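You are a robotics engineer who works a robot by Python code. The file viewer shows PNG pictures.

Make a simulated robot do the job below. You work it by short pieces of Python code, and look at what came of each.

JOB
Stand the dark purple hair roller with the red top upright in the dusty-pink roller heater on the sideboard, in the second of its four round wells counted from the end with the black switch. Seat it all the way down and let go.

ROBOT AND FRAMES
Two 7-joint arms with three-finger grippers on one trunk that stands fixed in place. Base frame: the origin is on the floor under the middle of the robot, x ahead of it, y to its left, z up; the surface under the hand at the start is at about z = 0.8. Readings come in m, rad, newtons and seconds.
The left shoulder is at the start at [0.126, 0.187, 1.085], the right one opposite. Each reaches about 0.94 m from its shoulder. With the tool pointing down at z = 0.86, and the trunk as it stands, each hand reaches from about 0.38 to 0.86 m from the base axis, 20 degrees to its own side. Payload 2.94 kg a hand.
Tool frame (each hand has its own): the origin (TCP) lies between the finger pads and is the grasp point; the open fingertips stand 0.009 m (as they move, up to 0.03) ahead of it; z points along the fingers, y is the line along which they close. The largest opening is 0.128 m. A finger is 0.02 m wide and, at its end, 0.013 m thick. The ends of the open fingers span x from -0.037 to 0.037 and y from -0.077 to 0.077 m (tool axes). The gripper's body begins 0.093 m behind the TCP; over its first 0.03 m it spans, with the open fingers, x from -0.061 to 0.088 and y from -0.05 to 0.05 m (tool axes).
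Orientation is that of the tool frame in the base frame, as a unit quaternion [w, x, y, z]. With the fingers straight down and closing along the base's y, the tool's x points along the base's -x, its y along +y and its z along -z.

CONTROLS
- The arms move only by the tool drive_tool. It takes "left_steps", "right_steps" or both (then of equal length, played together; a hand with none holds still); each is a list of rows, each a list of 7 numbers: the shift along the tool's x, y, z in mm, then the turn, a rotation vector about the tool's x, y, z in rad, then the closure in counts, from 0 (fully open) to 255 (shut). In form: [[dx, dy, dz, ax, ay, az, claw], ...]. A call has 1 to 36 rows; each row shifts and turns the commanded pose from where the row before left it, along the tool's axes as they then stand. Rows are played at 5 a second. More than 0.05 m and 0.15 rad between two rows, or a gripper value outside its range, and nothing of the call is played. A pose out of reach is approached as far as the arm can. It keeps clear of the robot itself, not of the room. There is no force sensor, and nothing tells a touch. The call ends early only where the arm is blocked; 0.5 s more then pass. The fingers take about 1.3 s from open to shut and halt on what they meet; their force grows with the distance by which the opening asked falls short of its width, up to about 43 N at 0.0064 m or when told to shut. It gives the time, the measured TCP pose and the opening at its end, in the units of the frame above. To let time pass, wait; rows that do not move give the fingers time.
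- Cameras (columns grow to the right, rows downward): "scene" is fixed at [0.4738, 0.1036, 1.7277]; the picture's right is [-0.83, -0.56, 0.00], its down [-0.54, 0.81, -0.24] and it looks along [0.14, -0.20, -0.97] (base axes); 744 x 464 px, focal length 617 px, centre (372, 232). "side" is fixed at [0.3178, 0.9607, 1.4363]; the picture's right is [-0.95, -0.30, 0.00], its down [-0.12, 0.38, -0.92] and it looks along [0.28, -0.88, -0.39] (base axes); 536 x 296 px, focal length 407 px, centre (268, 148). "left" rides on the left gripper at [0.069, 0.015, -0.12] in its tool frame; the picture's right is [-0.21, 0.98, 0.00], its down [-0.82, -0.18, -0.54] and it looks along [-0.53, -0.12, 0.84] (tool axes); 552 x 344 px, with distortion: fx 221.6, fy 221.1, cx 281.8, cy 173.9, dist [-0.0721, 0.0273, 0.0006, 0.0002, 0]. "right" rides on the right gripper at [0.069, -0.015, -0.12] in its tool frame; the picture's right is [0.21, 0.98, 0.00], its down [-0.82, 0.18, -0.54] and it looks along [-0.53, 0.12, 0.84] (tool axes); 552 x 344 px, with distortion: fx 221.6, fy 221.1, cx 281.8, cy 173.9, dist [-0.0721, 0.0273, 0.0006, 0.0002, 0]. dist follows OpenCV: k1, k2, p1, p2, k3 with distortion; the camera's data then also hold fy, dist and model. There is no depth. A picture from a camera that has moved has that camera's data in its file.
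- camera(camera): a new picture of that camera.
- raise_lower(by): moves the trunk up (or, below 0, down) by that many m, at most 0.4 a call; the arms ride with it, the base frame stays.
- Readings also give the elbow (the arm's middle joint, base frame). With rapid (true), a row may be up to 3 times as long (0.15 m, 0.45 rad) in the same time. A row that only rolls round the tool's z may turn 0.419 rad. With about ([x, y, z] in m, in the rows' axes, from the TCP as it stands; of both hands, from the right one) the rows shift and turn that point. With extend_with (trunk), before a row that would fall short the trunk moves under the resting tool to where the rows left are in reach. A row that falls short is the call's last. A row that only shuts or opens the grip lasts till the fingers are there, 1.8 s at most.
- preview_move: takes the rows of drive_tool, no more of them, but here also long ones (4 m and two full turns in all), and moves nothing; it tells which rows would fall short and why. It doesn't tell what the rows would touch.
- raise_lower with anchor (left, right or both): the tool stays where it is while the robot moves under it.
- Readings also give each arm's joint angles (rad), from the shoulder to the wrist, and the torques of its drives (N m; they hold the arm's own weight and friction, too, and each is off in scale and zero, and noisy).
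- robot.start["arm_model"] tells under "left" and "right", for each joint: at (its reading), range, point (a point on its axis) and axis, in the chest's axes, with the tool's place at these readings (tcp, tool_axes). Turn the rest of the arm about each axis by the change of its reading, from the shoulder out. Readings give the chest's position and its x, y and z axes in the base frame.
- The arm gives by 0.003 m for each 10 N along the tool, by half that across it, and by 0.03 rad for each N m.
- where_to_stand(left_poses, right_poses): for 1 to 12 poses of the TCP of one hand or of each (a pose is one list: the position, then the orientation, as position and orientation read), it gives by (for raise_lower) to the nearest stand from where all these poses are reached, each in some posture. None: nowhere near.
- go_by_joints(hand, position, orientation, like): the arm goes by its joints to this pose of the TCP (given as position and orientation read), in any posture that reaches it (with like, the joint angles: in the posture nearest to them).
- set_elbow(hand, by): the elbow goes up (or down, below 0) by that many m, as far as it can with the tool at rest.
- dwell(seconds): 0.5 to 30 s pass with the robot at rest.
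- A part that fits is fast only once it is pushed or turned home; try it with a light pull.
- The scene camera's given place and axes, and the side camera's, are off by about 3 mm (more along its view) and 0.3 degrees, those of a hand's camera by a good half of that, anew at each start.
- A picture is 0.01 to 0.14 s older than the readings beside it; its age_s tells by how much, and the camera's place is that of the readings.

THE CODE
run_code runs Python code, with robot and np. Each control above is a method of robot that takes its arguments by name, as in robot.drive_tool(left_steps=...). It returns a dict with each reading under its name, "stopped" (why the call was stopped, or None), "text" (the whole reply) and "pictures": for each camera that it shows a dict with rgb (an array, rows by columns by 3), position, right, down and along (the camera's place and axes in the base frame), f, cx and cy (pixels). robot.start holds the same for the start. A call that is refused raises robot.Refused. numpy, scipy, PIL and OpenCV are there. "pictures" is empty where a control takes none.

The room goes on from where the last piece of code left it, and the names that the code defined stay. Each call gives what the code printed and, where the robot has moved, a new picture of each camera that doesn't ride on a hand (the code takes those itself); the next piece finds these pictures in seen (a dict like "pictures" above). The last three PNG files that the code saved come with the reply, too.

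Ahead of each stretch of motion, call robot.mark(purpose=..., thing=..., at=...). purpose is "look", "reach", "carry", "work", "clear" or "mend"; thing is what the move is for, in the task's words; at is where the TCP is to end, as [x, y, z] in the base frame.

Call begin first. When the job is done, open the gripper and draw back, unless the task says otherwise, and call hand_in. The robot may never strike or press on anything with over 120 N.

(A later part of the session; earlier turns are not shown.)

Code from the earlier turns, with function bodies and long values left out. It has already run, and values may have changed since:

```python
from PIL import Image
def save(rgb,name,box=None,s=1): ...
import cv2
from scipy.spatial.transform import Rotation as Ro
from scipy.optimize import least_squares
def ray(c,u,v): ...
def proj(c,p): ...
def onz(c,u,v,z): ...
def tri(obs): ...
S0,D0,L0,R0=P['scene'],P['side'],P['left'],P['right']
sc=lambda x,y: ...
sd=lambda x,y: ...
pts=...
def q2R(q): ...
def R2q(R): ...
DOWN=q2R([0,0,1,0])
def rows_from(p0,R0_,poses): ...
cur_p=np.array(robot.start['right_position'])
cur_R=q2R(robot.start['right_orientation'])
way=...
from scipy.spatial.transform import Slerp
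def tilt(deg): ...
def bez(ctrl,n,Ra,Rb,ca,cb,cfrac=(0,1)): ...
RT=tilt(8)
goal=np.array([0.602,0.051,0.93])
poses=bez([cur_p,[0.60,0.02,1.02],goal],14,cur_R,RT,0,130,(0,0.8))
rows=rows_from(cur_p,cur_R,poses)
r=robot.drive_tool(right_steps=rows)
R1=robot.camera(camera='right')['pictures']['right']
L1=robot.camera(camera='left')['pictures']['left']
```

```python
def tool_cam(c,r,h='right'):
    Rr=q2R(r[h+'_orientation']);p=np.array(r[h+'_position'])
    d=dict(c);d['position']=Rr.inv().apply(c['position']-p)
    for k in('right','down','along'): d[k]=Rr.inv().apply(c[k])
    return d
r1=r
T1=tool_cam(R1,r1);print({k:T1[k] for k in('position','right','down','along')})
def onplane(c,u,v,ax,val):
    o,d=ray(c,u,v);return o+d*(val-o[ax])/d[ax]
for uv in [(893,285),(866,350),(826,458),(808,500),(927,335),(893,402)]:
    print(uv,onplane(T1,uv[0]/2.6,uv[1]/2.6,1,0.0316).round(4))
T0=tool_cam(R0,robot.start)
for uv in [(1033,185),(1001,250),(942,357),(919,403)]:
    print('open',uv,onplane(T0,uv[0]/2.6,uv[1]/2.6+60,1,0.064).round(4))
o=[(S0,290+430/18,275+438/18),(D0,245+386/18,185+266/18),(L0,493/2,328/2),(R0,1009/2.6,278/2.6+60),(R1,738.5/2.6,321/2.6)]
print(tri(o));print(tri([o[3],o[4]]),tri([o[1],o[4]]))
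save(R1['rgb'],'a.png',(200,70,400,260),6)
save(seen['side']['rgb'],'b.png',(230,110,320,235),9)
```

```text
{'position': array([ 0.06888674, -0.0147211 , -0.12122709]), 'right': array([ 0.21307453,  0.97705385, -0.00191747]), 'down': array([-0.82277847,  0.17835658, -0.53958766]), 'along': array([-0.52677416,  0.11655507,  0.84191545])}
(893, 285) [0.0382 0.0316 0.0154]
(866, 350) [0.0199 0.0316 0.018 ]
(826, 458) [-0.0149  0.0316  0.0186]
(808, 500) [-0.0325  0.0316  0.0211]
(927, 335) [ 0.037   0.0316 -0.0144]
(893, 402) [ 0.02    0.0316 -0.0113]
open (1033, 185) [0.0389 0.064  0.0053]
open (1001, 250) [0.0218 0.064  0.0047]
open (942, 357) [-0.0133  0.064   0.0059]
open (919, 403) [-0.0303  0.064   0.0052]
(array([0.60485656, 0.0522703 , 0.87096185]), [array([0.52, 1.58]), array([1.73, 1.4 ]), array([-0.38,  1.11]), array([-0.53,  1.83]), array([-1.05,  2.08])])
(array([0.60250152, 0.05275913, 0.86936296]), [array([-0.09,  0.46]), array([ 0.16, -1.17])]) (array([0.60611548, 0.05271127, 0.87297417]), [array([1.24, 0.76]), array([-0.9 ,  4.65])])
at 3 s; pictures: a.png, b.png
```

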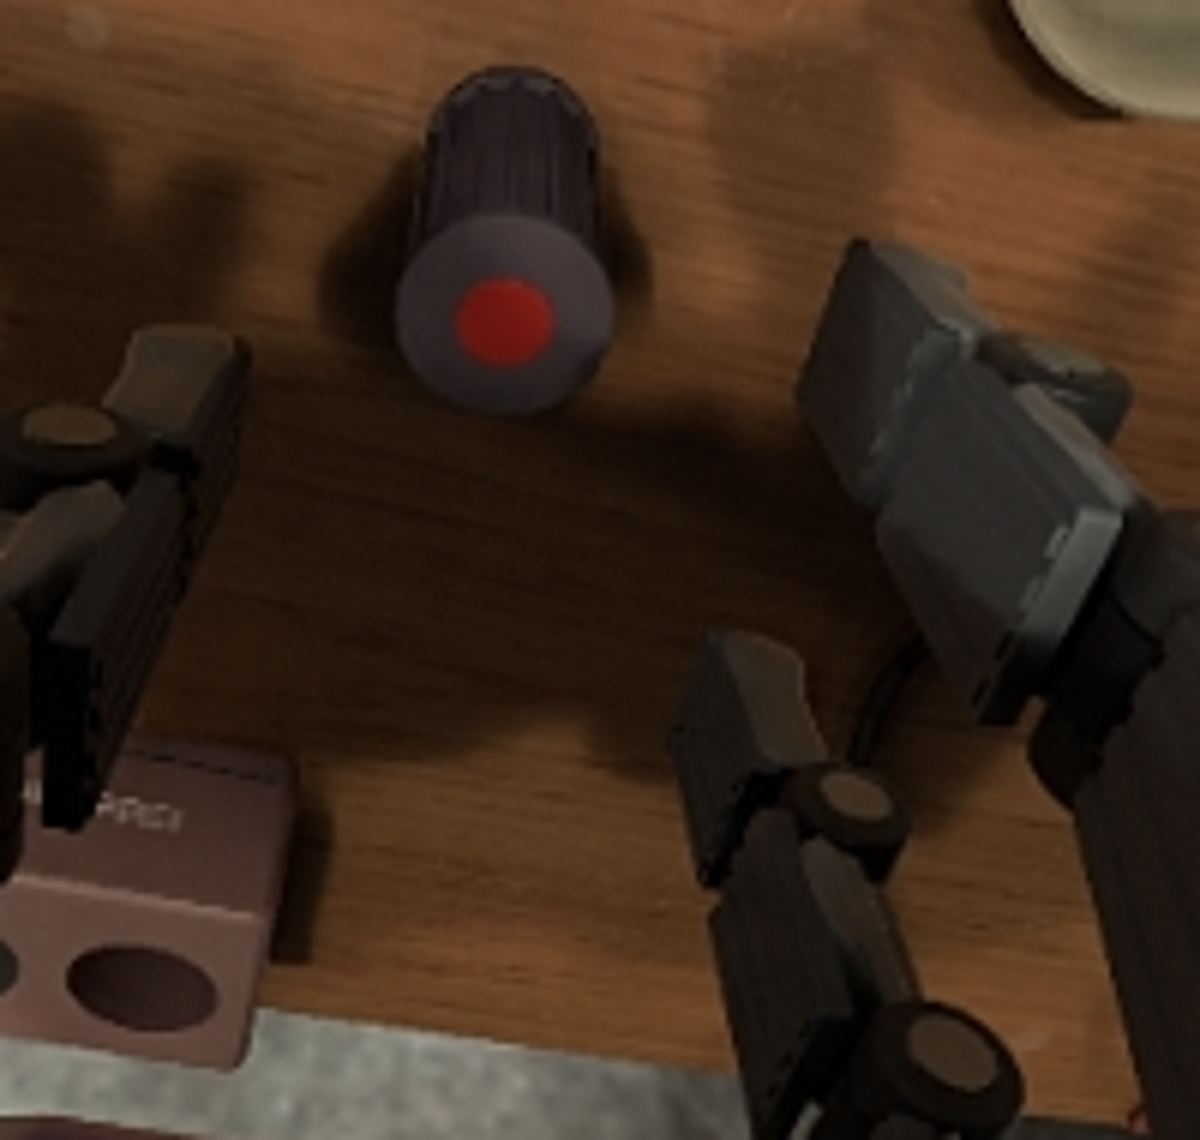

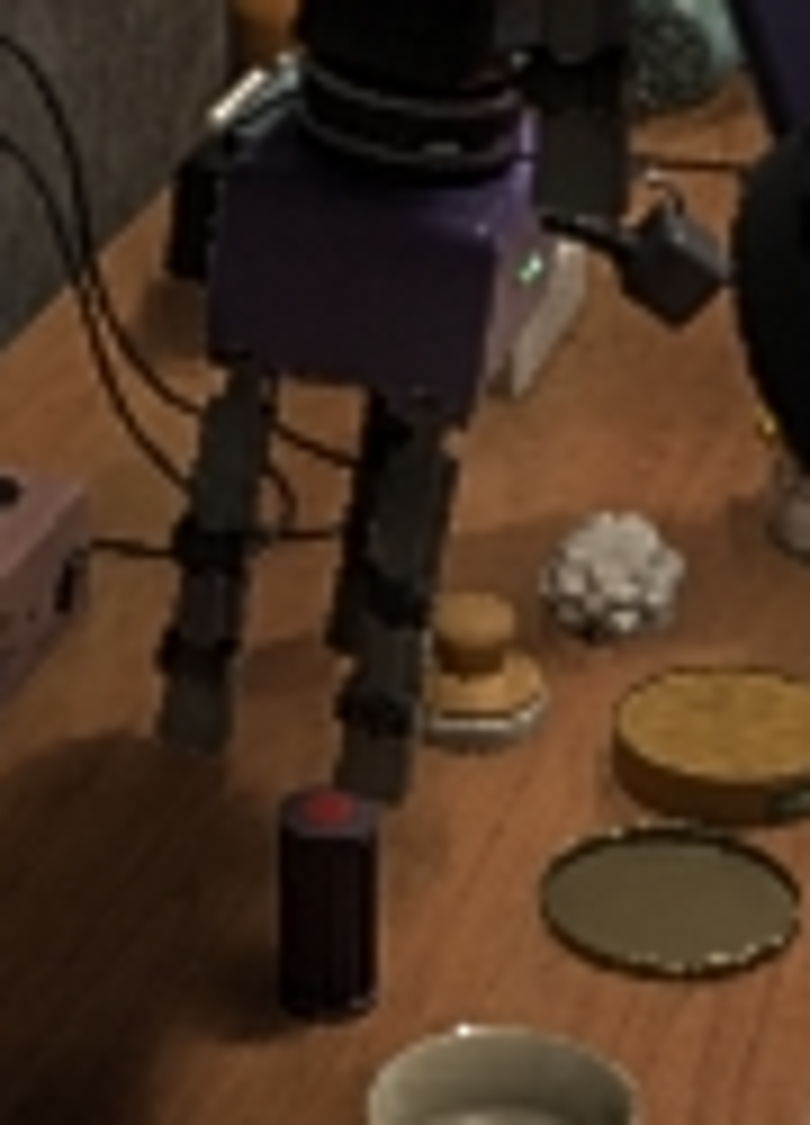

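```python
from scipy.ndimage import map_coordinates, gaussian_filter
def circ(cn,rad,ang,nrm=(0,0,1)):
    n=np.array(nrm,float);n/=np.linalg.norm(n)
    a=np.cross([0,1,0],n);a/=np.linalg.norm(a);b=np.cross(n,a)
    return np.array(cn)+rad*(np.cos(ang)[:,None]*a+np.sin(ang)[:,None]*b)
def edges(c,cn,rad,ang=None,shift=(0,0),w=2.5,nrm=(0,0,1),chan=None):
    if ang is None: ang=np.linspace(0,2*np.pi,48,endpoint=False)
    im=np.asarray(c['rgb'],float)
    p=proj(c,circ(cn,rad,ang,nrm))+shift;p2=proj(c,circ(cn,rad,ang+1e-3,nrm))+shift
    t=p2-p;t/=np.linalg.norm(t,axis=1)[:,None];n=np.c_[t[:,1],-t[:,0]]
    ss=np.arange(-w,w+.01,.1);out=[]
    ims=[gaussian_filter(im[...,k],0.6) for k in range(3)]
    for a,b in zip(p,n):
        q=a+ss[:,None]*b
        v=np.array([map_coordinates(I,[q[:,1]-.5,q[:,0]-.5],order=3,mode='nearest') for I in ims])
        g=np.linalg.norm(np.gradient(v,axis=1),axis=0);i=g.argmax()
        if 0<i<len(ss)-1: out.append(q[i])
    return np.array(out)
def show(c,pts,name,box,s):
    im=Image.fromarray(np.asarray(c['rgb']).astype(np.uint8)).crop(box);im=np.array(im.resize((im.width*s,im.height*s),Image.BICUBIC))
    for q in pts: cv2.circle(im,(int((q[0]-box[0])*s),int((q[1]-box[1])*s)),2,(0,255,0),-1)
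    Image.fromarray(im).save(name)
top0=np.array([0.605,0.052,0.871])
W0={k:tri(pts[k])[0] for k in('w1','w2','w3','w4')}
obs=[]  # (camname, obj, edge points)
cams={'S0':S0,'D0':D0,'L0':L0,'R0':R0,'R1':R1}
def add(cn,obj,cen,rad,uv,ang=None,w=2.0):
    c=cams[cn];sh=np.array(uv)-proj(c,cen)[0]
    e=edges(c,cen,rad,ang,sh,w);obs.append((cn,obj,e));return e
e1=add('R1','cap',top0,0.0155,(738.5/2.6,319/2.6),w=3);e2=add('R1','dot',top0,0.007,(738.5/2.6,321/2.6))
add('S0','cap',top0,0.0155,(290+430/18,275+438/18));add('S0','dot',top0,0.007,(290+430/18,275+438/18))
for k in W0:
    for cn,o in zip(('S0','D0','L0','R0'),pts[k]):
        add(cn,k,W0[k],0.018,o[1:])
e3=add('R1','w1',W0['w1'],0.018,(315/2.6,565/2.6));e4=add('R1','w4',W0['w4'],0.018,(581/2.6,609/2.6))
show(R1,np.vstack([e1,e2,e3,e4]),'a.png',(90,70,330,260),6)
show(S0,np.vstack([e for cn,o,e in obs if cn=='S0']),'b.png',(190,100,340,320),5)
show(R0,np.vstack([e for cn,o,e in obs if cn=='R0']),'c.png',(255,180,355,245),10)
```

```text
at 3 s; pictures: a.png, b.png, c.png
```

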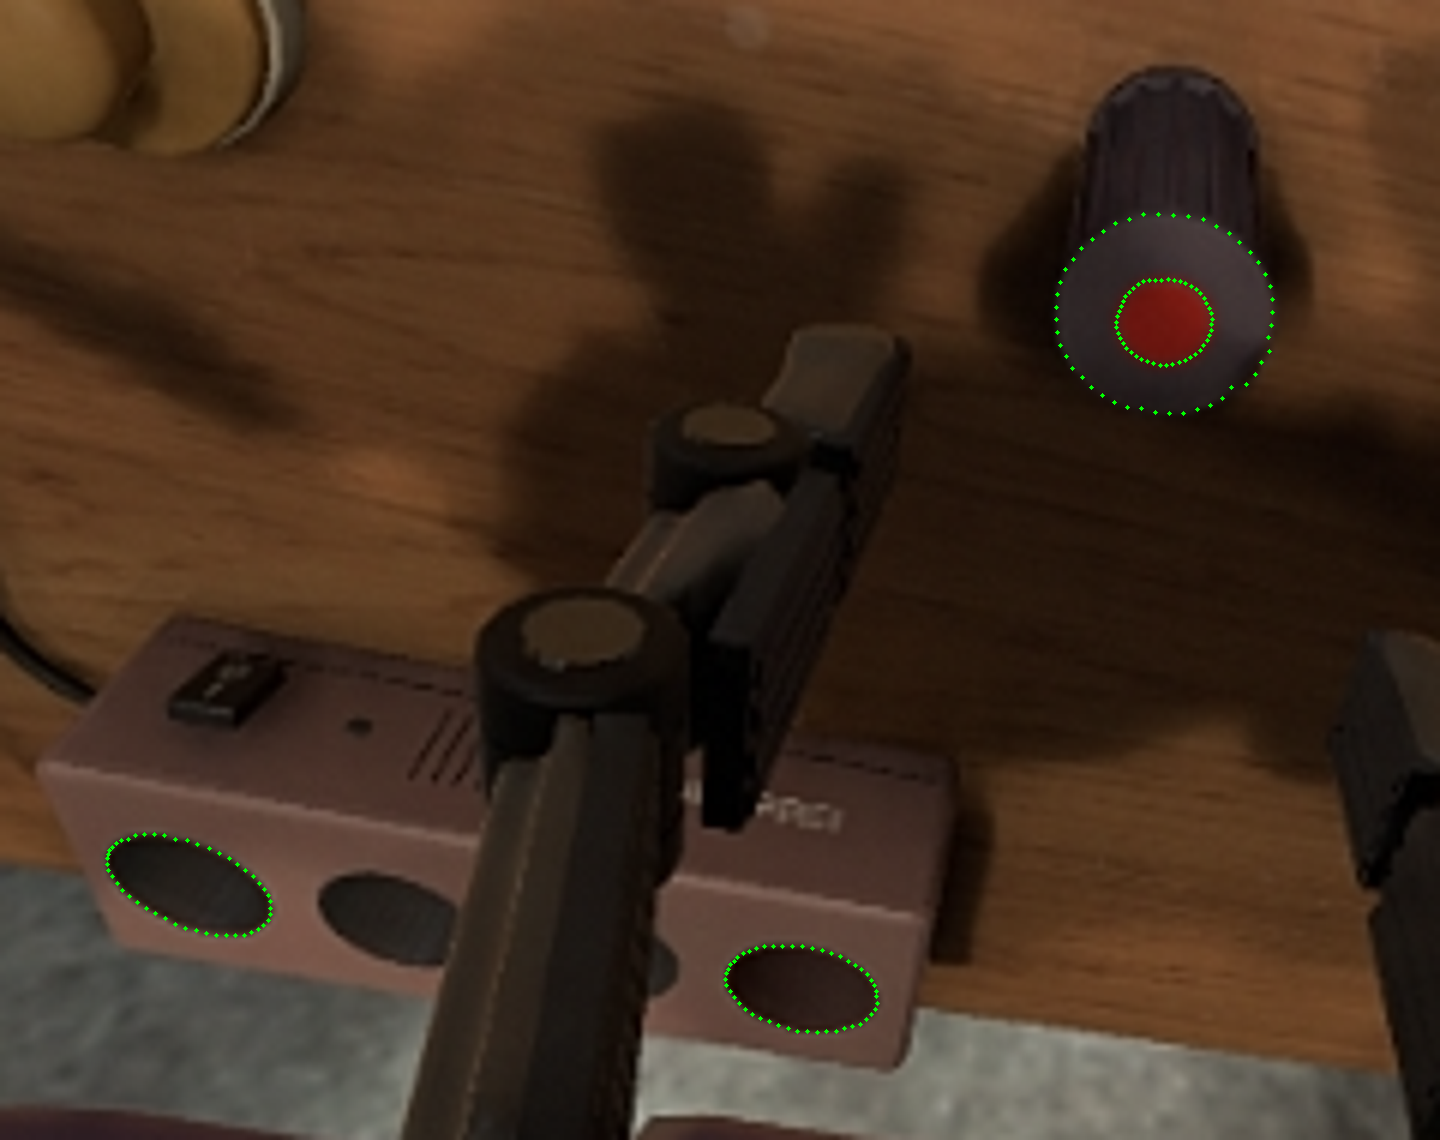

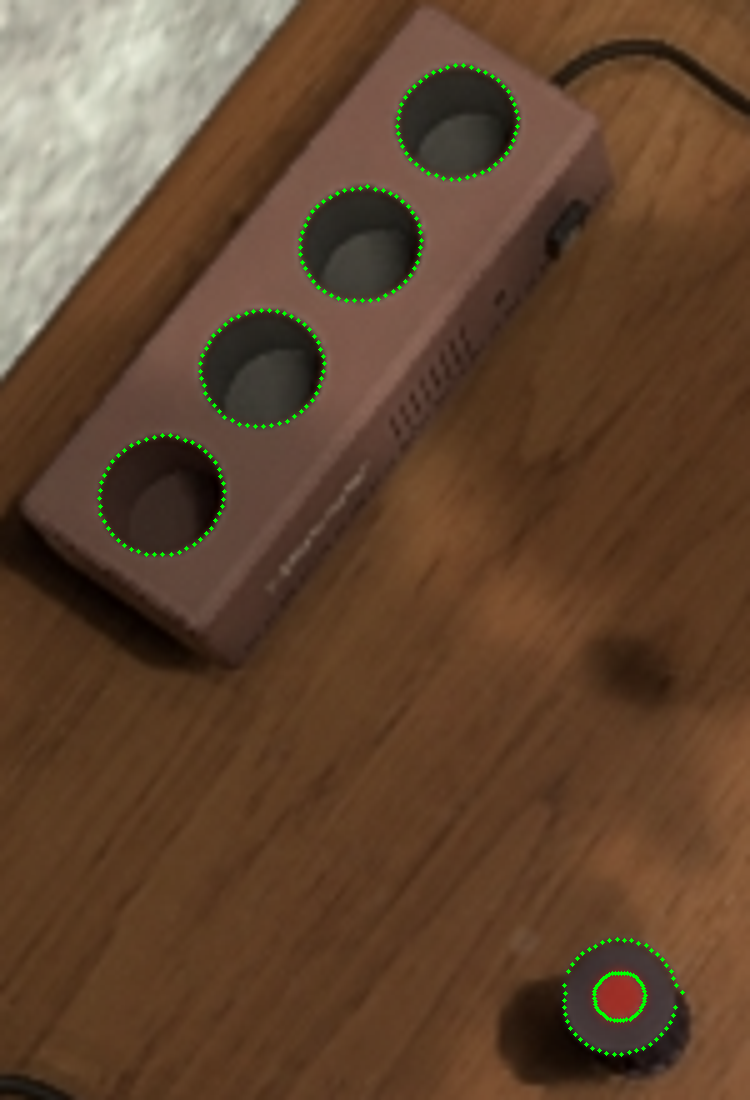

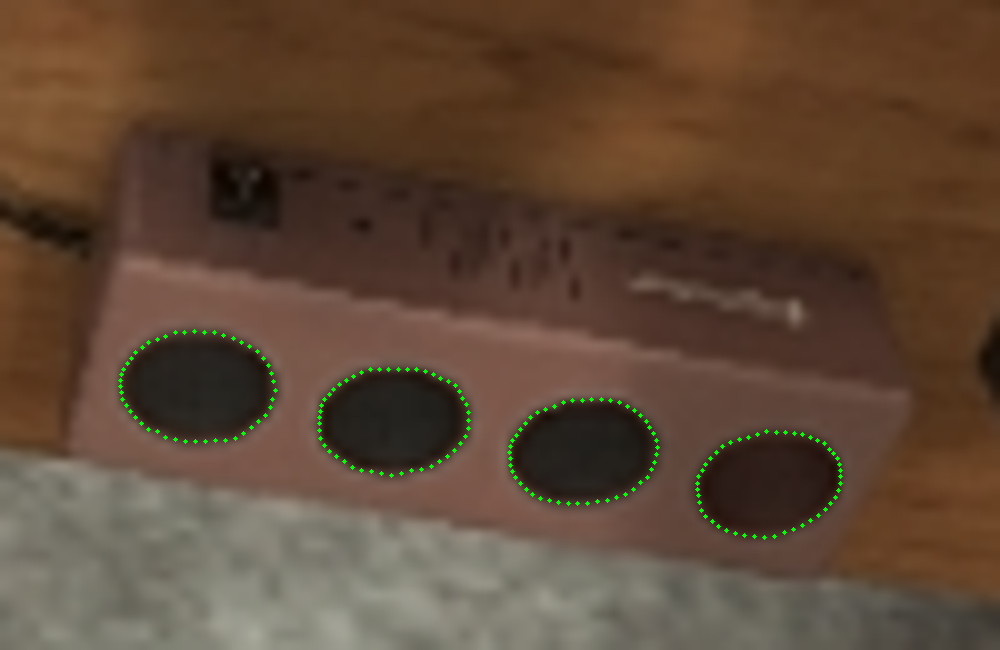

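```python
def adj(c,m,e=None):
    # m: mount error in camera axes (3 shift, 3 rot); e: per-picture error in base axes
    M=np.array([c['right'],c['down'],c['along']]).T
    U,_,Vt=np.linalg.svd(M);M=U@Vt
    M2=M@Ro.from_rotvec(m[3:6]).as_matrix();pos=np.array(c['position'])+M@m[:3]
    if e is not None:
        M2=Ro.from_rotvec(e[3:6]).as_matrix()@M2;pos=pos+e[:3]
    d=dict(c);d['position']=pos;d['right'],d['down'],d['along']=M2.T;return d
def normpts(c,uv):
    uv=np.atleast_2d(np.array(uv,float))
    if 'dist' in c:
        K=np.array([[c['f'],0,c['cx']],[0,c['fy'],c['cy']],[0,0,1]])
        return cv2.undistortPoints(uv[:,None,:],K,np.array(c['dist']))[:,0]
    return (uv-[c['cx'],c['cy']])/c['f']
def circres(c,xy,cen,rad,nrm=np.array([0,0,1.])):
    def f(xy):
        d=xy[:,:1]*c['right']+xy[:,1:]*c['down']+c['along']
        t=((cen-c['position'])@nrm)/(d@nrm)
        return np.linalg.norm(c['position']+d*t[:,None]-cen,axis=1)-rad
    f0=f(xy);h=1e-5
    g=np.hypot(f(xy+[h,0])-f0,f(xy+[0,h])-f0)/h
    return f0/g*c['f']
ptobs={'dot':[('D0',245+386/18,185+266/18),('L0',493/2,328/2),('R0',1009/2.6,278/2.6+60)]}
nomT=dict(T1);nomT['position']=np.array([0.069,-0.015,-0.12])
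# finger corners (pixel at 2.6x), known tool x and y
fing=[((200+863/6,70+239/6),0.037,0.0316),((200+797/6,70+388/6),0.017,0.0316),((200+708/6,70+633/6),-0.017,0.0316),((200+668/6,70+742/6),-0.037,0.0316)]
def BA(verbose=True):
    names=list(cams);hand=[n for n in names if n[0] in 'LR']
    on=[(cn,o,normpts(cams[cn],e)) for cn,o,e in obs]
    def un(x):
        m={k:x[6*i:6*i+6] for i,k in enumerate('SDLR')};i=24
        e={}
        for n in hand: e[n]=x[i:i+6];i+=6
        g=x[i:]
        return m,e,g
    def model(g):
        ob={'cap':(g[0:3],g[3]),'dot':(g[0:3]+[0,0,g[5]],g[4])}
        for j,k in enumerate(('w1','w2','w3','w4')):
            ob[k]=(g[6:9]+(j-1)*np.array([g[9],g[10],0]),g[11])
        return ob
    def res(x):
        m,e,g=un(x);ob=model(g);out=[]
        C={n:adj(cams[n],m[n[0]],e.get(n)) for n in names}
        for cn,o,xy in on:
            out.append(circres(C[cn],xy,*ob[o])/0.25/np.sqrt(max(len(xy),6)/6))
        for cn,u,v in ptobs['dot']: out.append((proj(C[cn],ob['dot'][0])[0]-[u,v])/0.5)
        for k in 'SDLR':
            s=1 if k in'SD' else 0.55
            out.append(m[k]/(np.array([.003,.003,.005,.005,.005,.005])*s))
        for n in hand: out.append(e[n]/np.array([.0007,.0007,.0007,.003,.003,.003]))
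        out.append([(g[5]-0.0005)/0.001])
        return np.concatenate(out)
    g0=np.r_[top0,0.0155,0.007,0.0005,W0['w2'],0.0005,0.048,0.018]
    x0=np.r_[np.zeros(24+6*len(hand)),g0]
    s=least_squares(res,x0,x_scale=1e-3,loss='soft_l1')
    m,e,g=un(s.x);cov=np.linalg.inv(s.jac.T@s.jac);sd_=np.sqrt(np.diag(cov))[-12:]
    if verbose:
        print('cost',s.cost);print('roller',g[:6].round(4),'\nwell',g[6:].round(4),'\nsd',sd_.round(4))
        for k in m: print(k,m[k].round(4))
        for k in e: print(k,e[k].round(4))
    return m,e,g
m,e,g=BA()
Tc=adj(nomT,m['R'])
for uv,x,y in fing: print(x,onplane(Tc,*uv,1,y).round(4),onplane(nomT,*uv,1,y).round(4))
C1=adj(R1,m['R'],e['R1'])
# base of the roller: nearest point of the bottom rim
for z in (0.798,0.80,0.802,0.804,0.806):
    q=proj(C1,circ([g[0],g[1],z],g[3],np.linspace(0,6.28,200)));print(z,q[:,1].min(),70+66/6)
```

```text
cost 47.66425494428883
roller [0.6069 0.0515 0.8656 0.0158 0.0068 0.0011] 
well [ 0.8028 -0.0908  0.856   0.001   0.0479  0.018 ] 
sd [0.002  0.0018 0.0028 0.0001 0.0001 0.0004 0.0025 0.0021 0.0028 0.0001
 0.0002 0.0001]
S [-0.0009  0.0005  0.0065 -0.0015  0.0002  0.0004]
D [ 0.0005  0.002  -0.0034 -0.0036  0.0032  0.0017]
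L [ 0.0002 -0.0006 -0.0031 -0.0005  0.0006 -0.    ]
R [-0.0015  0.0013 -0.0002 -0.0006 -0.0021  0.0004]
L0 [-0.0001  0.0001  0.0001  0.0004 -0.0008  0.0004]
R0 [ 0.0004 -0.0001 -0.0001 -0.0008 -0.0014 -0.0014]
R1 [-0.0002 -0.0001  0.0002 -0.0004  0.0003 -0.0003]
0.037 [0.0357 0.0316 0.0203] [0.0382 0.0316 0.0166]
0.017 [0.0163 0.0316 0.0244] [0.0195 0.0316 0.0205]
-0.017 [-0.0189  0.0316  0.0245] [-0.0145  0.0316  0.0205]
-0.037 [-0.0374  0.0316  0.0247] [-0.0324  0.0316  0.0206]
0.798 80.18980725000819 81.0
0.8 80.77638500182746 81.0
0.802 81.37103810553218 81.0
0.804 81.97393364598683 81.0
0.806 82.58524330801941 81.0
at 3 s; pictures: none, as the robot has not moved
```

```python
print('bowl',onz(S0,325,386,0.84),onz(S0,325,360,0.84))
def meas(r): return np.array(r['right_position']),q2R(r['right_orientation'])
p,Rm=meas(r1)
goal=np.array([0.5930,0.0515,0.8725])
poses=bez([p,[0.593,0.0515,0.905],goal],7,Rm,DOWN,130,152,(0,0.6))
rows=rows_from(p,Rm,poses)
print(robot.preview_move(right_steps=rows)['text'])
robot.mark(purpose='reach',thing='dark purple hair roller with the red top',at=goal.tolist())
r2=robot.drive_tool(right_steps=rows);print(r2['text'])
R2=robot.camera(camera='right')['pictures']['right']
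save(R2['rgb'],'a.png',(180,70,400,280),6)
save(robot.camera(camera='side')['pictures']['side']['rgb'],'b.png',(230,130,320,235),9)
```

```text
bowl [0.52867606 0.13961147 0.84      ] [0.54905028 0.11043064 0.84      ]
every row is in reach
time_s: 5.2
left_position: [0.4622, 0.1585, 1.1474]
left_orientation: [0.0, -0.001, 1.0, 0.0]
left_width: 0.1278
left_joint angles: [2.503, 1.393, -1.044, 1.925, -0.958, 2.012, -1.857]
left_joint torques: [16.76, 1.67, 7.05, -4.34, 0.48, -0.07, -0.14]
left_elbow: [0.3535, 0.4345, 1.2258]
right_position: [0.5919, 0.0508, 0.8746]
right_orientation: [0.004, -0.001, 1.0, 0.0]
right_width: 0.0522
right_joint angles: [2.227, 0.801, -1.393, 1.649, -1.457, 1.529, -1.806]
right_joint torques: [32.01, 4.6, 11.84, -1.17, 0.04, 0.06, 0.04]
right_elbow: [0.4814, -0.2671, 1.1247]
right joints allow a turn about the tool's z of: [4.887, -1.047]
trunk travel left (down, up): [-0.275, 0.272]
chest position: [0.0778, 0.0002, 1.0728]
chest axes: [[0.8107, 0.0, -0.5855], [0.0, 1.0, 0.0], [0.5855, 0.0, 0.8107]]
at 5 s; pictures: scene, side, a.png, b.png
```

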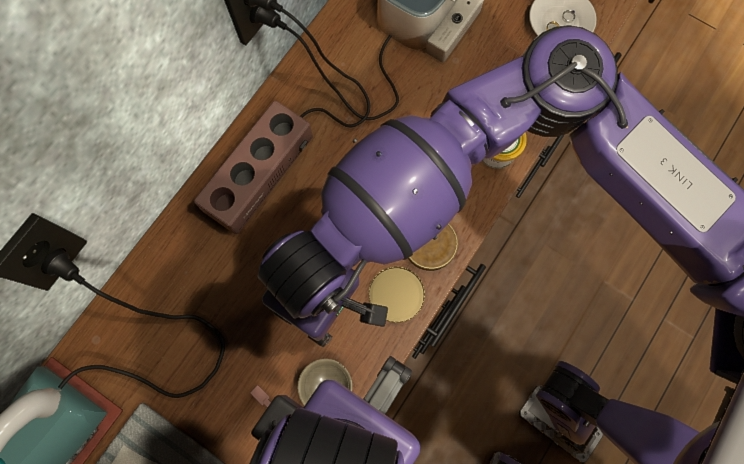

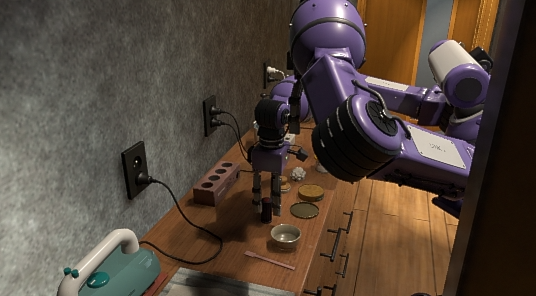

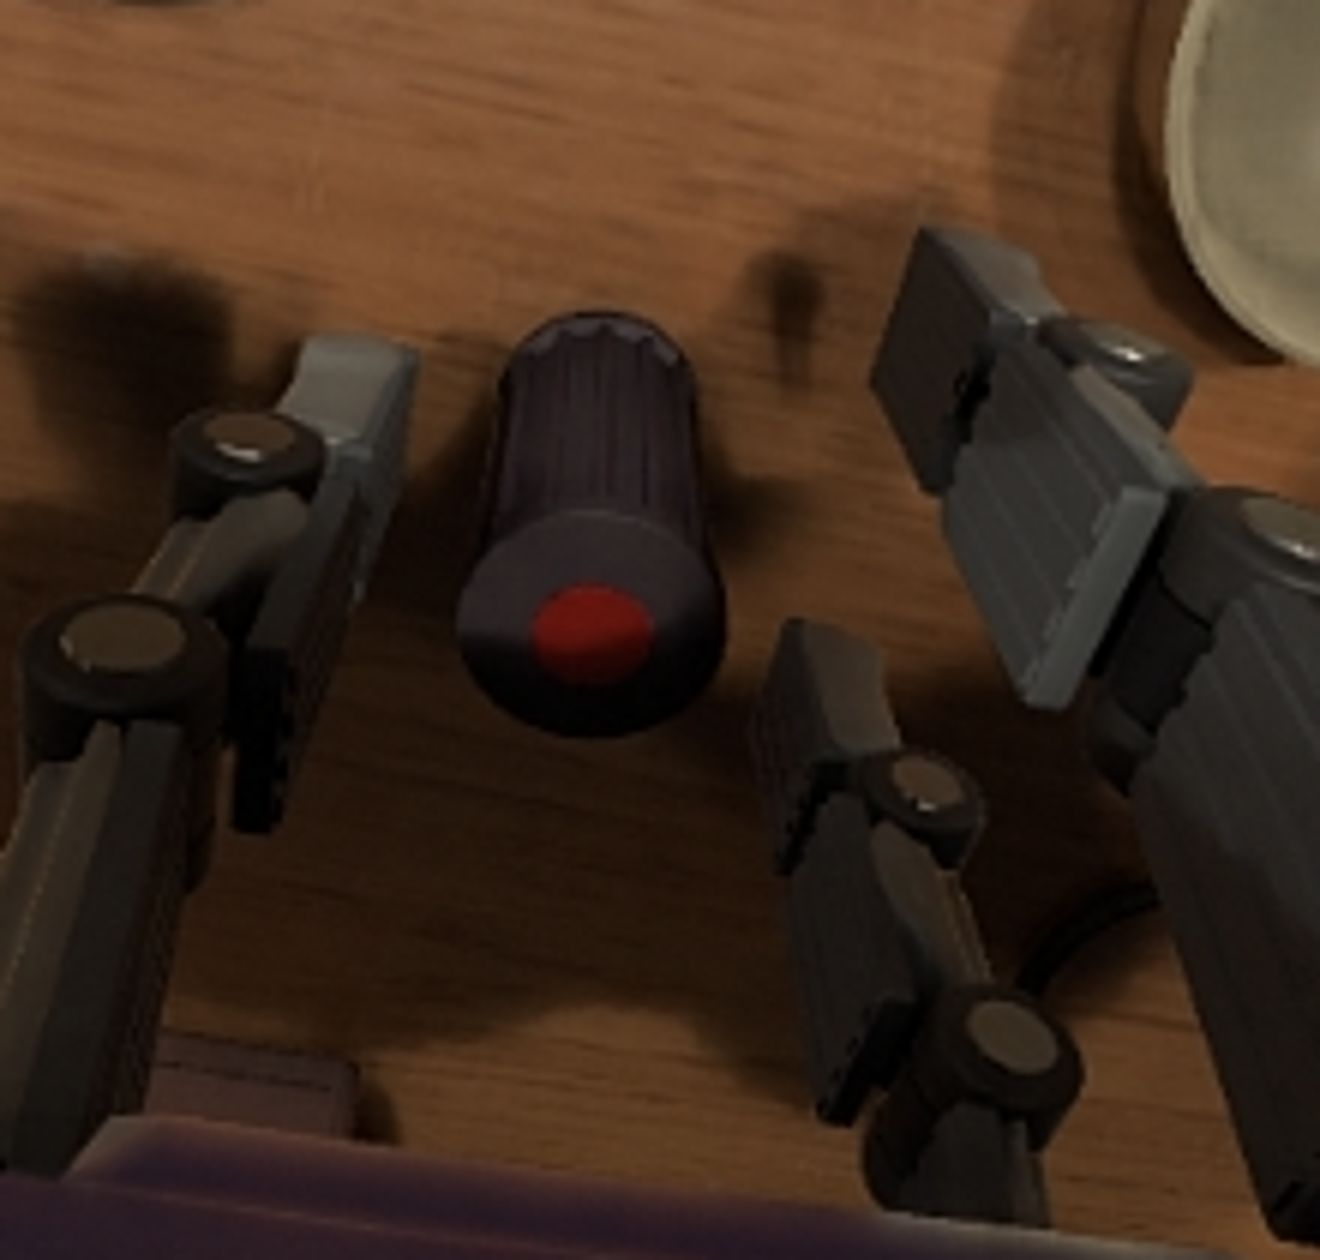

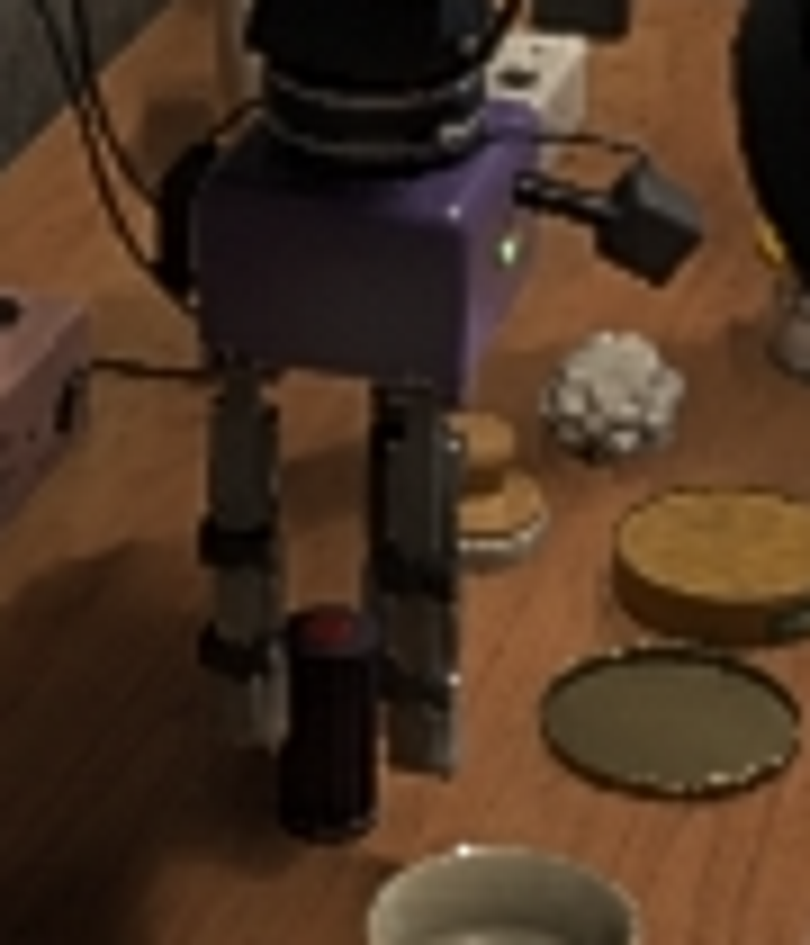

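```python
cams['R2']=R2
add('R2','cap',g[:3],0.0158,(180+591/6,70+627/6),w=3);add('R2','dot',g[:3],0.0068,(180+592/6,70+634/6))
m,e,g=BA()
C2=adj(R2,m['R'],e['R2'])
Tc=adj(nomT,m['R'])
def fitcap(c,cn,ob='cap',rad=None):
    xy=normpts(c,[x for a,o,x in obs if a==cn and o==ob][0])
    s=least_squares(lambda p:circres(c,xy,p,rad),[-0.0135,0,0.008],x_scale=1e-3,loss='soft_l1',f_scale=.3);return s.x
print('cap in tool',fitcap(Tc,'R2','cap',g[3]).round(4))
p,Rm=meas(r2);print('by pose',Rm.inv().apply(g[:3]-p).round(4))
hw=r2['right_width']/2
for uv,y in [((925,228),hw),((871,382),hw),((790,620),hw),((750,728),hw),((418,348),-hw),((398,490),-hw),((780,872),hw),((925,490),hw)]:
    print(uv,onplane(Tc,180+uv[0]/6,70+uv[1]/6,1,y).round(4))
pp=[]
for x0,x1,y in[(-.01,.01,-hw),(.017,.037,hw),(-.037,-.017,hw)]:
    for t in np.linspace(0,1,12):
        for x in(x0,x1): pp.append([x,y,-0.004+0.03*t])
        pp.append([x0+(x1-x0)*t,y,0.026])
br=dict(R2);br['rgb']=(255*(R2['rgb']/255.)**0.55)
show(br,np.vstack([proj(Tc,np.array(pp)),obs[-2][2]]),'a.png',(210,90,370,230),8)
```

```text
cost 53.84380168938062
roller [0.6065 0.0513 0.8655 0.0158 0.0068 0.0012] 
well [ 0.8024 -0.091   0.8559  0.001   0.048   0.018 ] 
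sd [0.0021 0.0018 0.0027 0.0001 0.0001 0.0002 0.0025 0.0021 0.0028 0.0001
 0.0002 0.0001]
S [-0.0008  0.0005  0.0064 -0.0016  0.0007  0.0003]
D [ 0.0006  0.002  -0.0033 -0.0036  0.0035  0.0016]
L [ 0.0001 -0.0007 -0.0032 -0.0004  0.0004 -0.    ]
R [-0.0014  0.0017 -0.0006 -0.0001 -0.0016  0.0005]
L0 [-0.0002  0.      0.0001  0.0003 -0.0005  0.0003]
R0 [ 0.0003 -0.0001 -0.0002 -0.0017 -0.0006 -0.0019]
R1 [-0.0005 -0.0005 -0.     -0.0008  0.0012 -0.0003]
R2 [ 0.0003  0.0005  0.0003  0.0014 -0.0008  0.0005]
cap in tool [-0.0151 -0.0002  0.0083]
by pose [-0.0145  0.0005  0.0092]
(925, 228) [0.0349 0.0261 0.0225]
(871, 382) [0.0162 0.0261 0.0232]
(790, 620) [-0.0174  0.0261  0.0231]
(750, 728) [-0.0363  0.0261  0.0244]
(418, 348) [ 0.008  -0.0261  0.0259]
(398, 490) [-0.012  -0.0261  0.0279]
(780, 872) [-0.0336  0.0261 -0.007 ]
(925, 490) [ 0.0171  0.0261 -0.0064]
at 5 s; pictures: a.png
```

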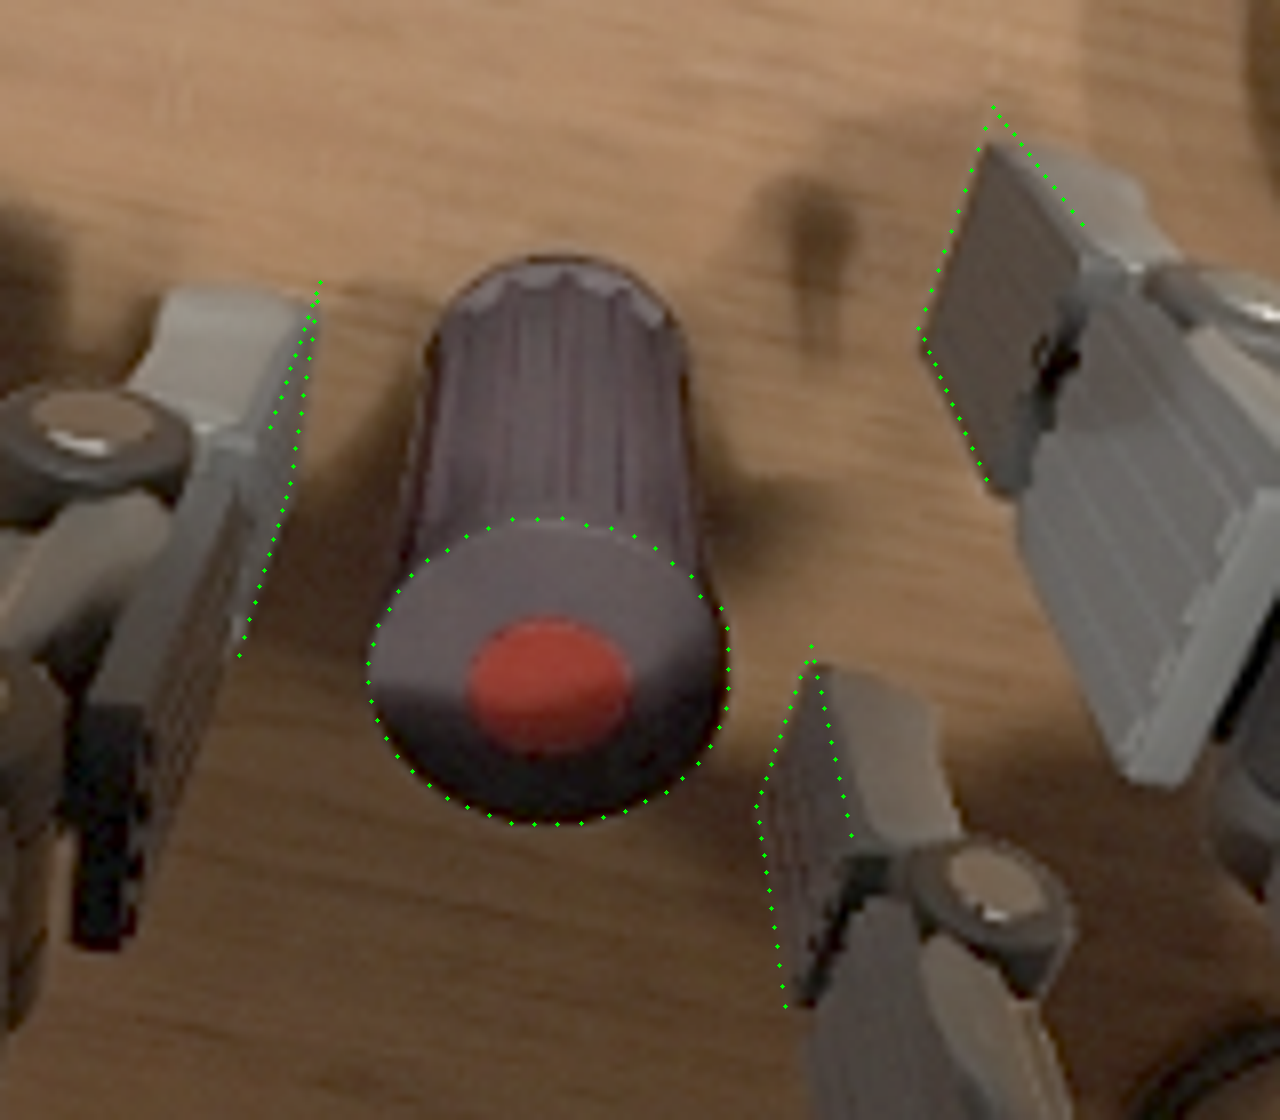

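```python
CS=adj(S0,m['S'])
wc=g[6:9].copy()
best=[]
for k,j in (('w1',-1),('w2',0),('w3',1)):
    cen=wc+j*np.array([g[9],g[10],0])
    a0=np.arctan2(cen[1]-CS['position'][1],cen[0]-CS['position'][0])
    ee=edges(CS,cen-[0,0,0.034],0.018,a0+np.linspace(-0.7,0.7,15),w=2.5)
    xy=normpts(CS,ee)
    s=least_squares(lambda d:circres(CS,xy,cen-[0,0,d[0]],0.018),[0.034],x_scale=1e-3,loss='soft_l1',f_scale=.3)
    print(k,'depth',s.x.round(4),np.abs(s.fun).mean().round(2))
robot.mark(purpose='reach',thing='dark purple hair roller with the red top',at=[0.592,0.051,0.8705])
r3=robot.drive_tool(right_steps=[[-0.2,0,2.5,0,0,0,166],[-0.1,0,1.5,0,0,0,180],[0,0,0,0,0,0,191],[0,0,0,0,0,0,203]]);print(r3['text'])
R3=robot.camera(camera='right')['pictures']['right']
br=dict(R3);br['rgb']=(255*(R3['rgb']/255.)**0.55)
show(br,[],'a.png',(210,90,370,230),8)
```

```text
w1 depth [0.0341] 0.08
w2 depth [0.0339] 0.07
w3 depth [0.0338] 0.06
time_s: 6.7
left_position: [0.4622, 0.1585, 1.1475]
left_orientation: [0.0, -0.001, 1.0, 0.0]
left_width: 0.1278
left_joint angles: [2.503, 1.393, -1.044, 1.925, -0.958, 2.012, -1.855]
left_joint torques: [16.27, 0.96, 6.95, -4.21, 0.43, -0.12, -0.15]
left_elbow: [0.3535, 0.4345, 1.2258]
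right_position: [0.5911, 0.0511, 0.8701]
right_orientation: [0.004, -0.001, 1.0, 0.0]
right_width: 0.0304
right_joint angles: [2.222, 0.799, -1.395, 1.649, -1.463, 1.525, -1.806]
right_joint torques: [32.31, 4.55, 11.95, -1.67, 0.1, 0.12, 0.01]
right_elbow: [0.4828, -0.2677, 1.1199]
right joints allow a turn about the tool's z of: [4.887, -1.047]
trunk travel left (down, up): [-0.275, 0.272]
chest position: [0.0777, 0.0002, 1.0728]
chest axes: [[0.8107, 0.0, -0.5854], [0.0, 1.0, 0.0], [0.5854, 0.0, 0.8107]]
at 7 s; pictures: scene, side, a.png
```

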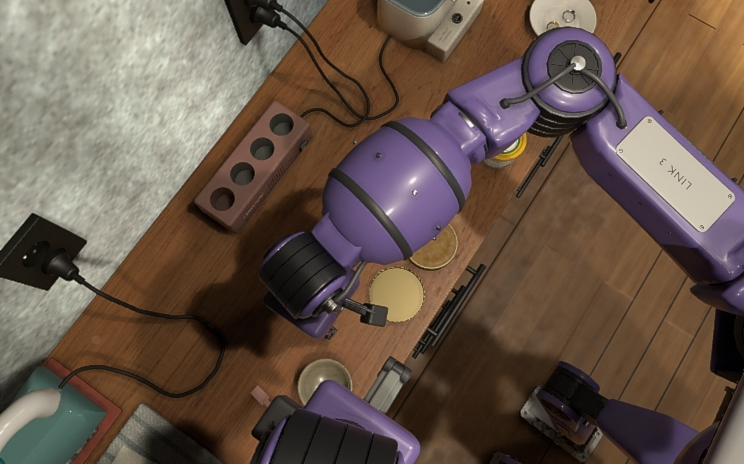

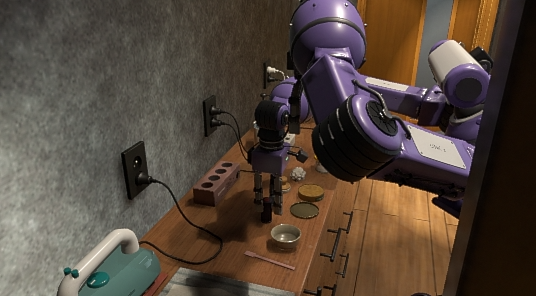

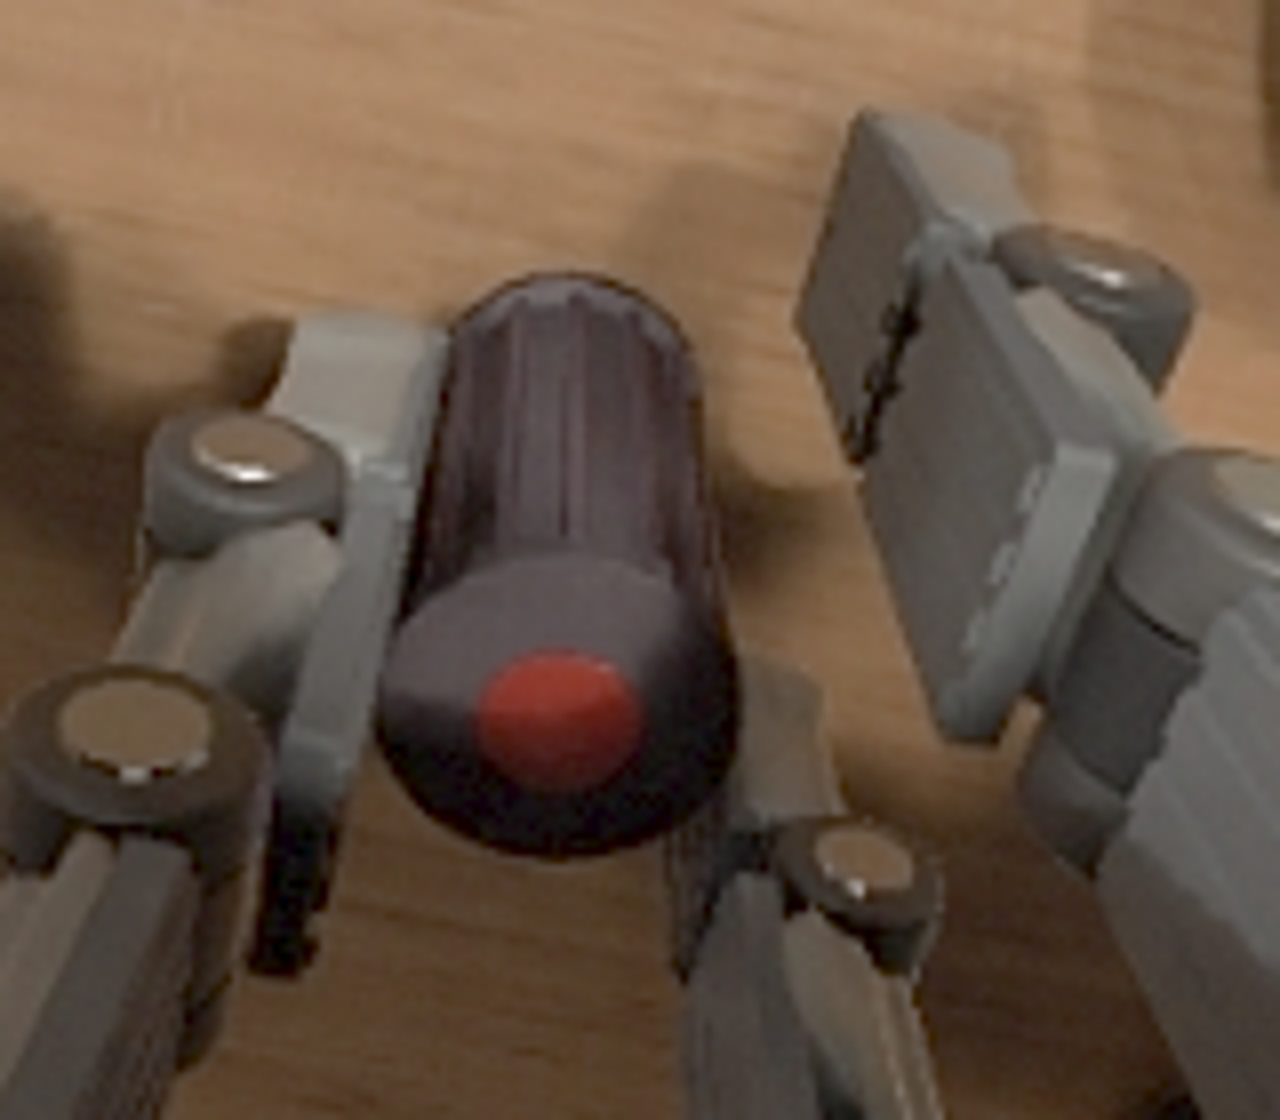

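```python
import time
RAD=g[3];H=g[2]-0.801
def inhand(c,x0=None,name=None):
    c=dict(Tc,rgb=255*(c['rgb']/255.)**0.6)
    x=np.array([-0.0155,0.0004,0.004,0,0]) if x0 is None else np.array(x0)
    for it in range(3):
        ax=np.array([x[3],x[4],1.]);ax/=np.linalg.norm(ax)
        ec=edges(c,x[:3],RAD,w=2.5 if it==0 else 1.5,nrm=ax)
        ed=edges(c,x[:3]-ax*g[5],g[4],w=2.5 if it==0 else 1.5,nrm=ax)
        eb=edges(c,x[:3]+ax*H,RAD,np.linspace(-1.15,1.15,24),w=2.5 if it==0 else 1.5,nrm=ax)
        xs=[normpts(c,q) for q in(ec,ed,eb)]
        def res(x):
            ax=np.array([x[3],x[4],1.]);ax/=np.linalg.norm(ax)
            return np.r_[circres(c,xs[0],x[:3],RAD,ax),circres(c,xs[1],x[:3]-ax*g[5],g[4],ax),circres(c,xs[2],x[:3]+ax*H,RAD,ax)]
        s=least_squares(res,x,x_scale=[1e-3]*3+[1e-2]*2,loss='soft_l1',f_scale=.2);x=s.x
    ax=np.array([x[3],x[4],1.]);ax/=np.linalg.norm(ax)
    if name: show(c,np.vstack([ec,ed,eb]),name,(210,90,370,230),8)
    print('cap',x[:3].round(4),'lean deg',np.degrees(x[3:]).round(2),'bottom',(x[:3]+ax*H).round(4),'res',np.abs(s.fun).mean().round(2))
    return x,x[:3]+ax*H
print('before closing');inhand(R2,[-0.0151,-0.0002,0.0083,0,0])
xh,bh=inhand(R3,name='a.png')
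R3b=robot.camera(camera='right')['pictures']['right']
inhand(R3b)
p,Rm=meas(r3)
hov=np.array([wc[0]-0.0155,wc[1],0.856+0.012+bh[2]])
poses=bez([p,[p[0],p[1],0.975],[0.70,-0.03,0.975],[hov[0]-0.01,hov[1]+0.005,0.965],hov],18,Rm,DOWN,203,203)
for q in poses: print(q[0].round(3),end=' ')
print(robot.preview_move(right_steps=rows_from(p,Rm,poses))['text'])
```

```text
before closing
cap [-0.0148 -0.0003  0.0079] lean deg [0.37 0.13] bottom [-0.0144 -0.0002  0.0724] res 0.19
cap [-0.0152  0.0006  0.0034] lean deg [0.48 0.24] bottom [-0.0147  0.0009  0.0678] res 0.21
cap [-0.0152  0.0006  0.0034] lean deg [0.47 0.22] bottom [-0.0147  0.0008  0.0679] res 0.21
[0.591 0.051 0.872] [0.591 0.051 0.879] [0.593 0.05  0.89 ] [0.596 0.047 0.904] [0.604 0.042 0.92 ] [0.616 0.033 0.935] [0.632 0.02  0.947] [0.651 0.006 0.956] [ 0.672 -0.009  0.961] [ 0.693 -0.024  0.964] [ 0.713 -0.039  0.964] [ 0.732 -0.053  0.963] [ 0.749 -0.065  0.959] [ 0.764 -0.075  0.955] [ 0.775 -0.083  0.949] [ 0.782 -0.088  0.943] [ 0.786 -0.091  0.938] [ 0.787 -0.091  0.936] every row is in reach
at 7 s; pictures: scene, side, a.png
```

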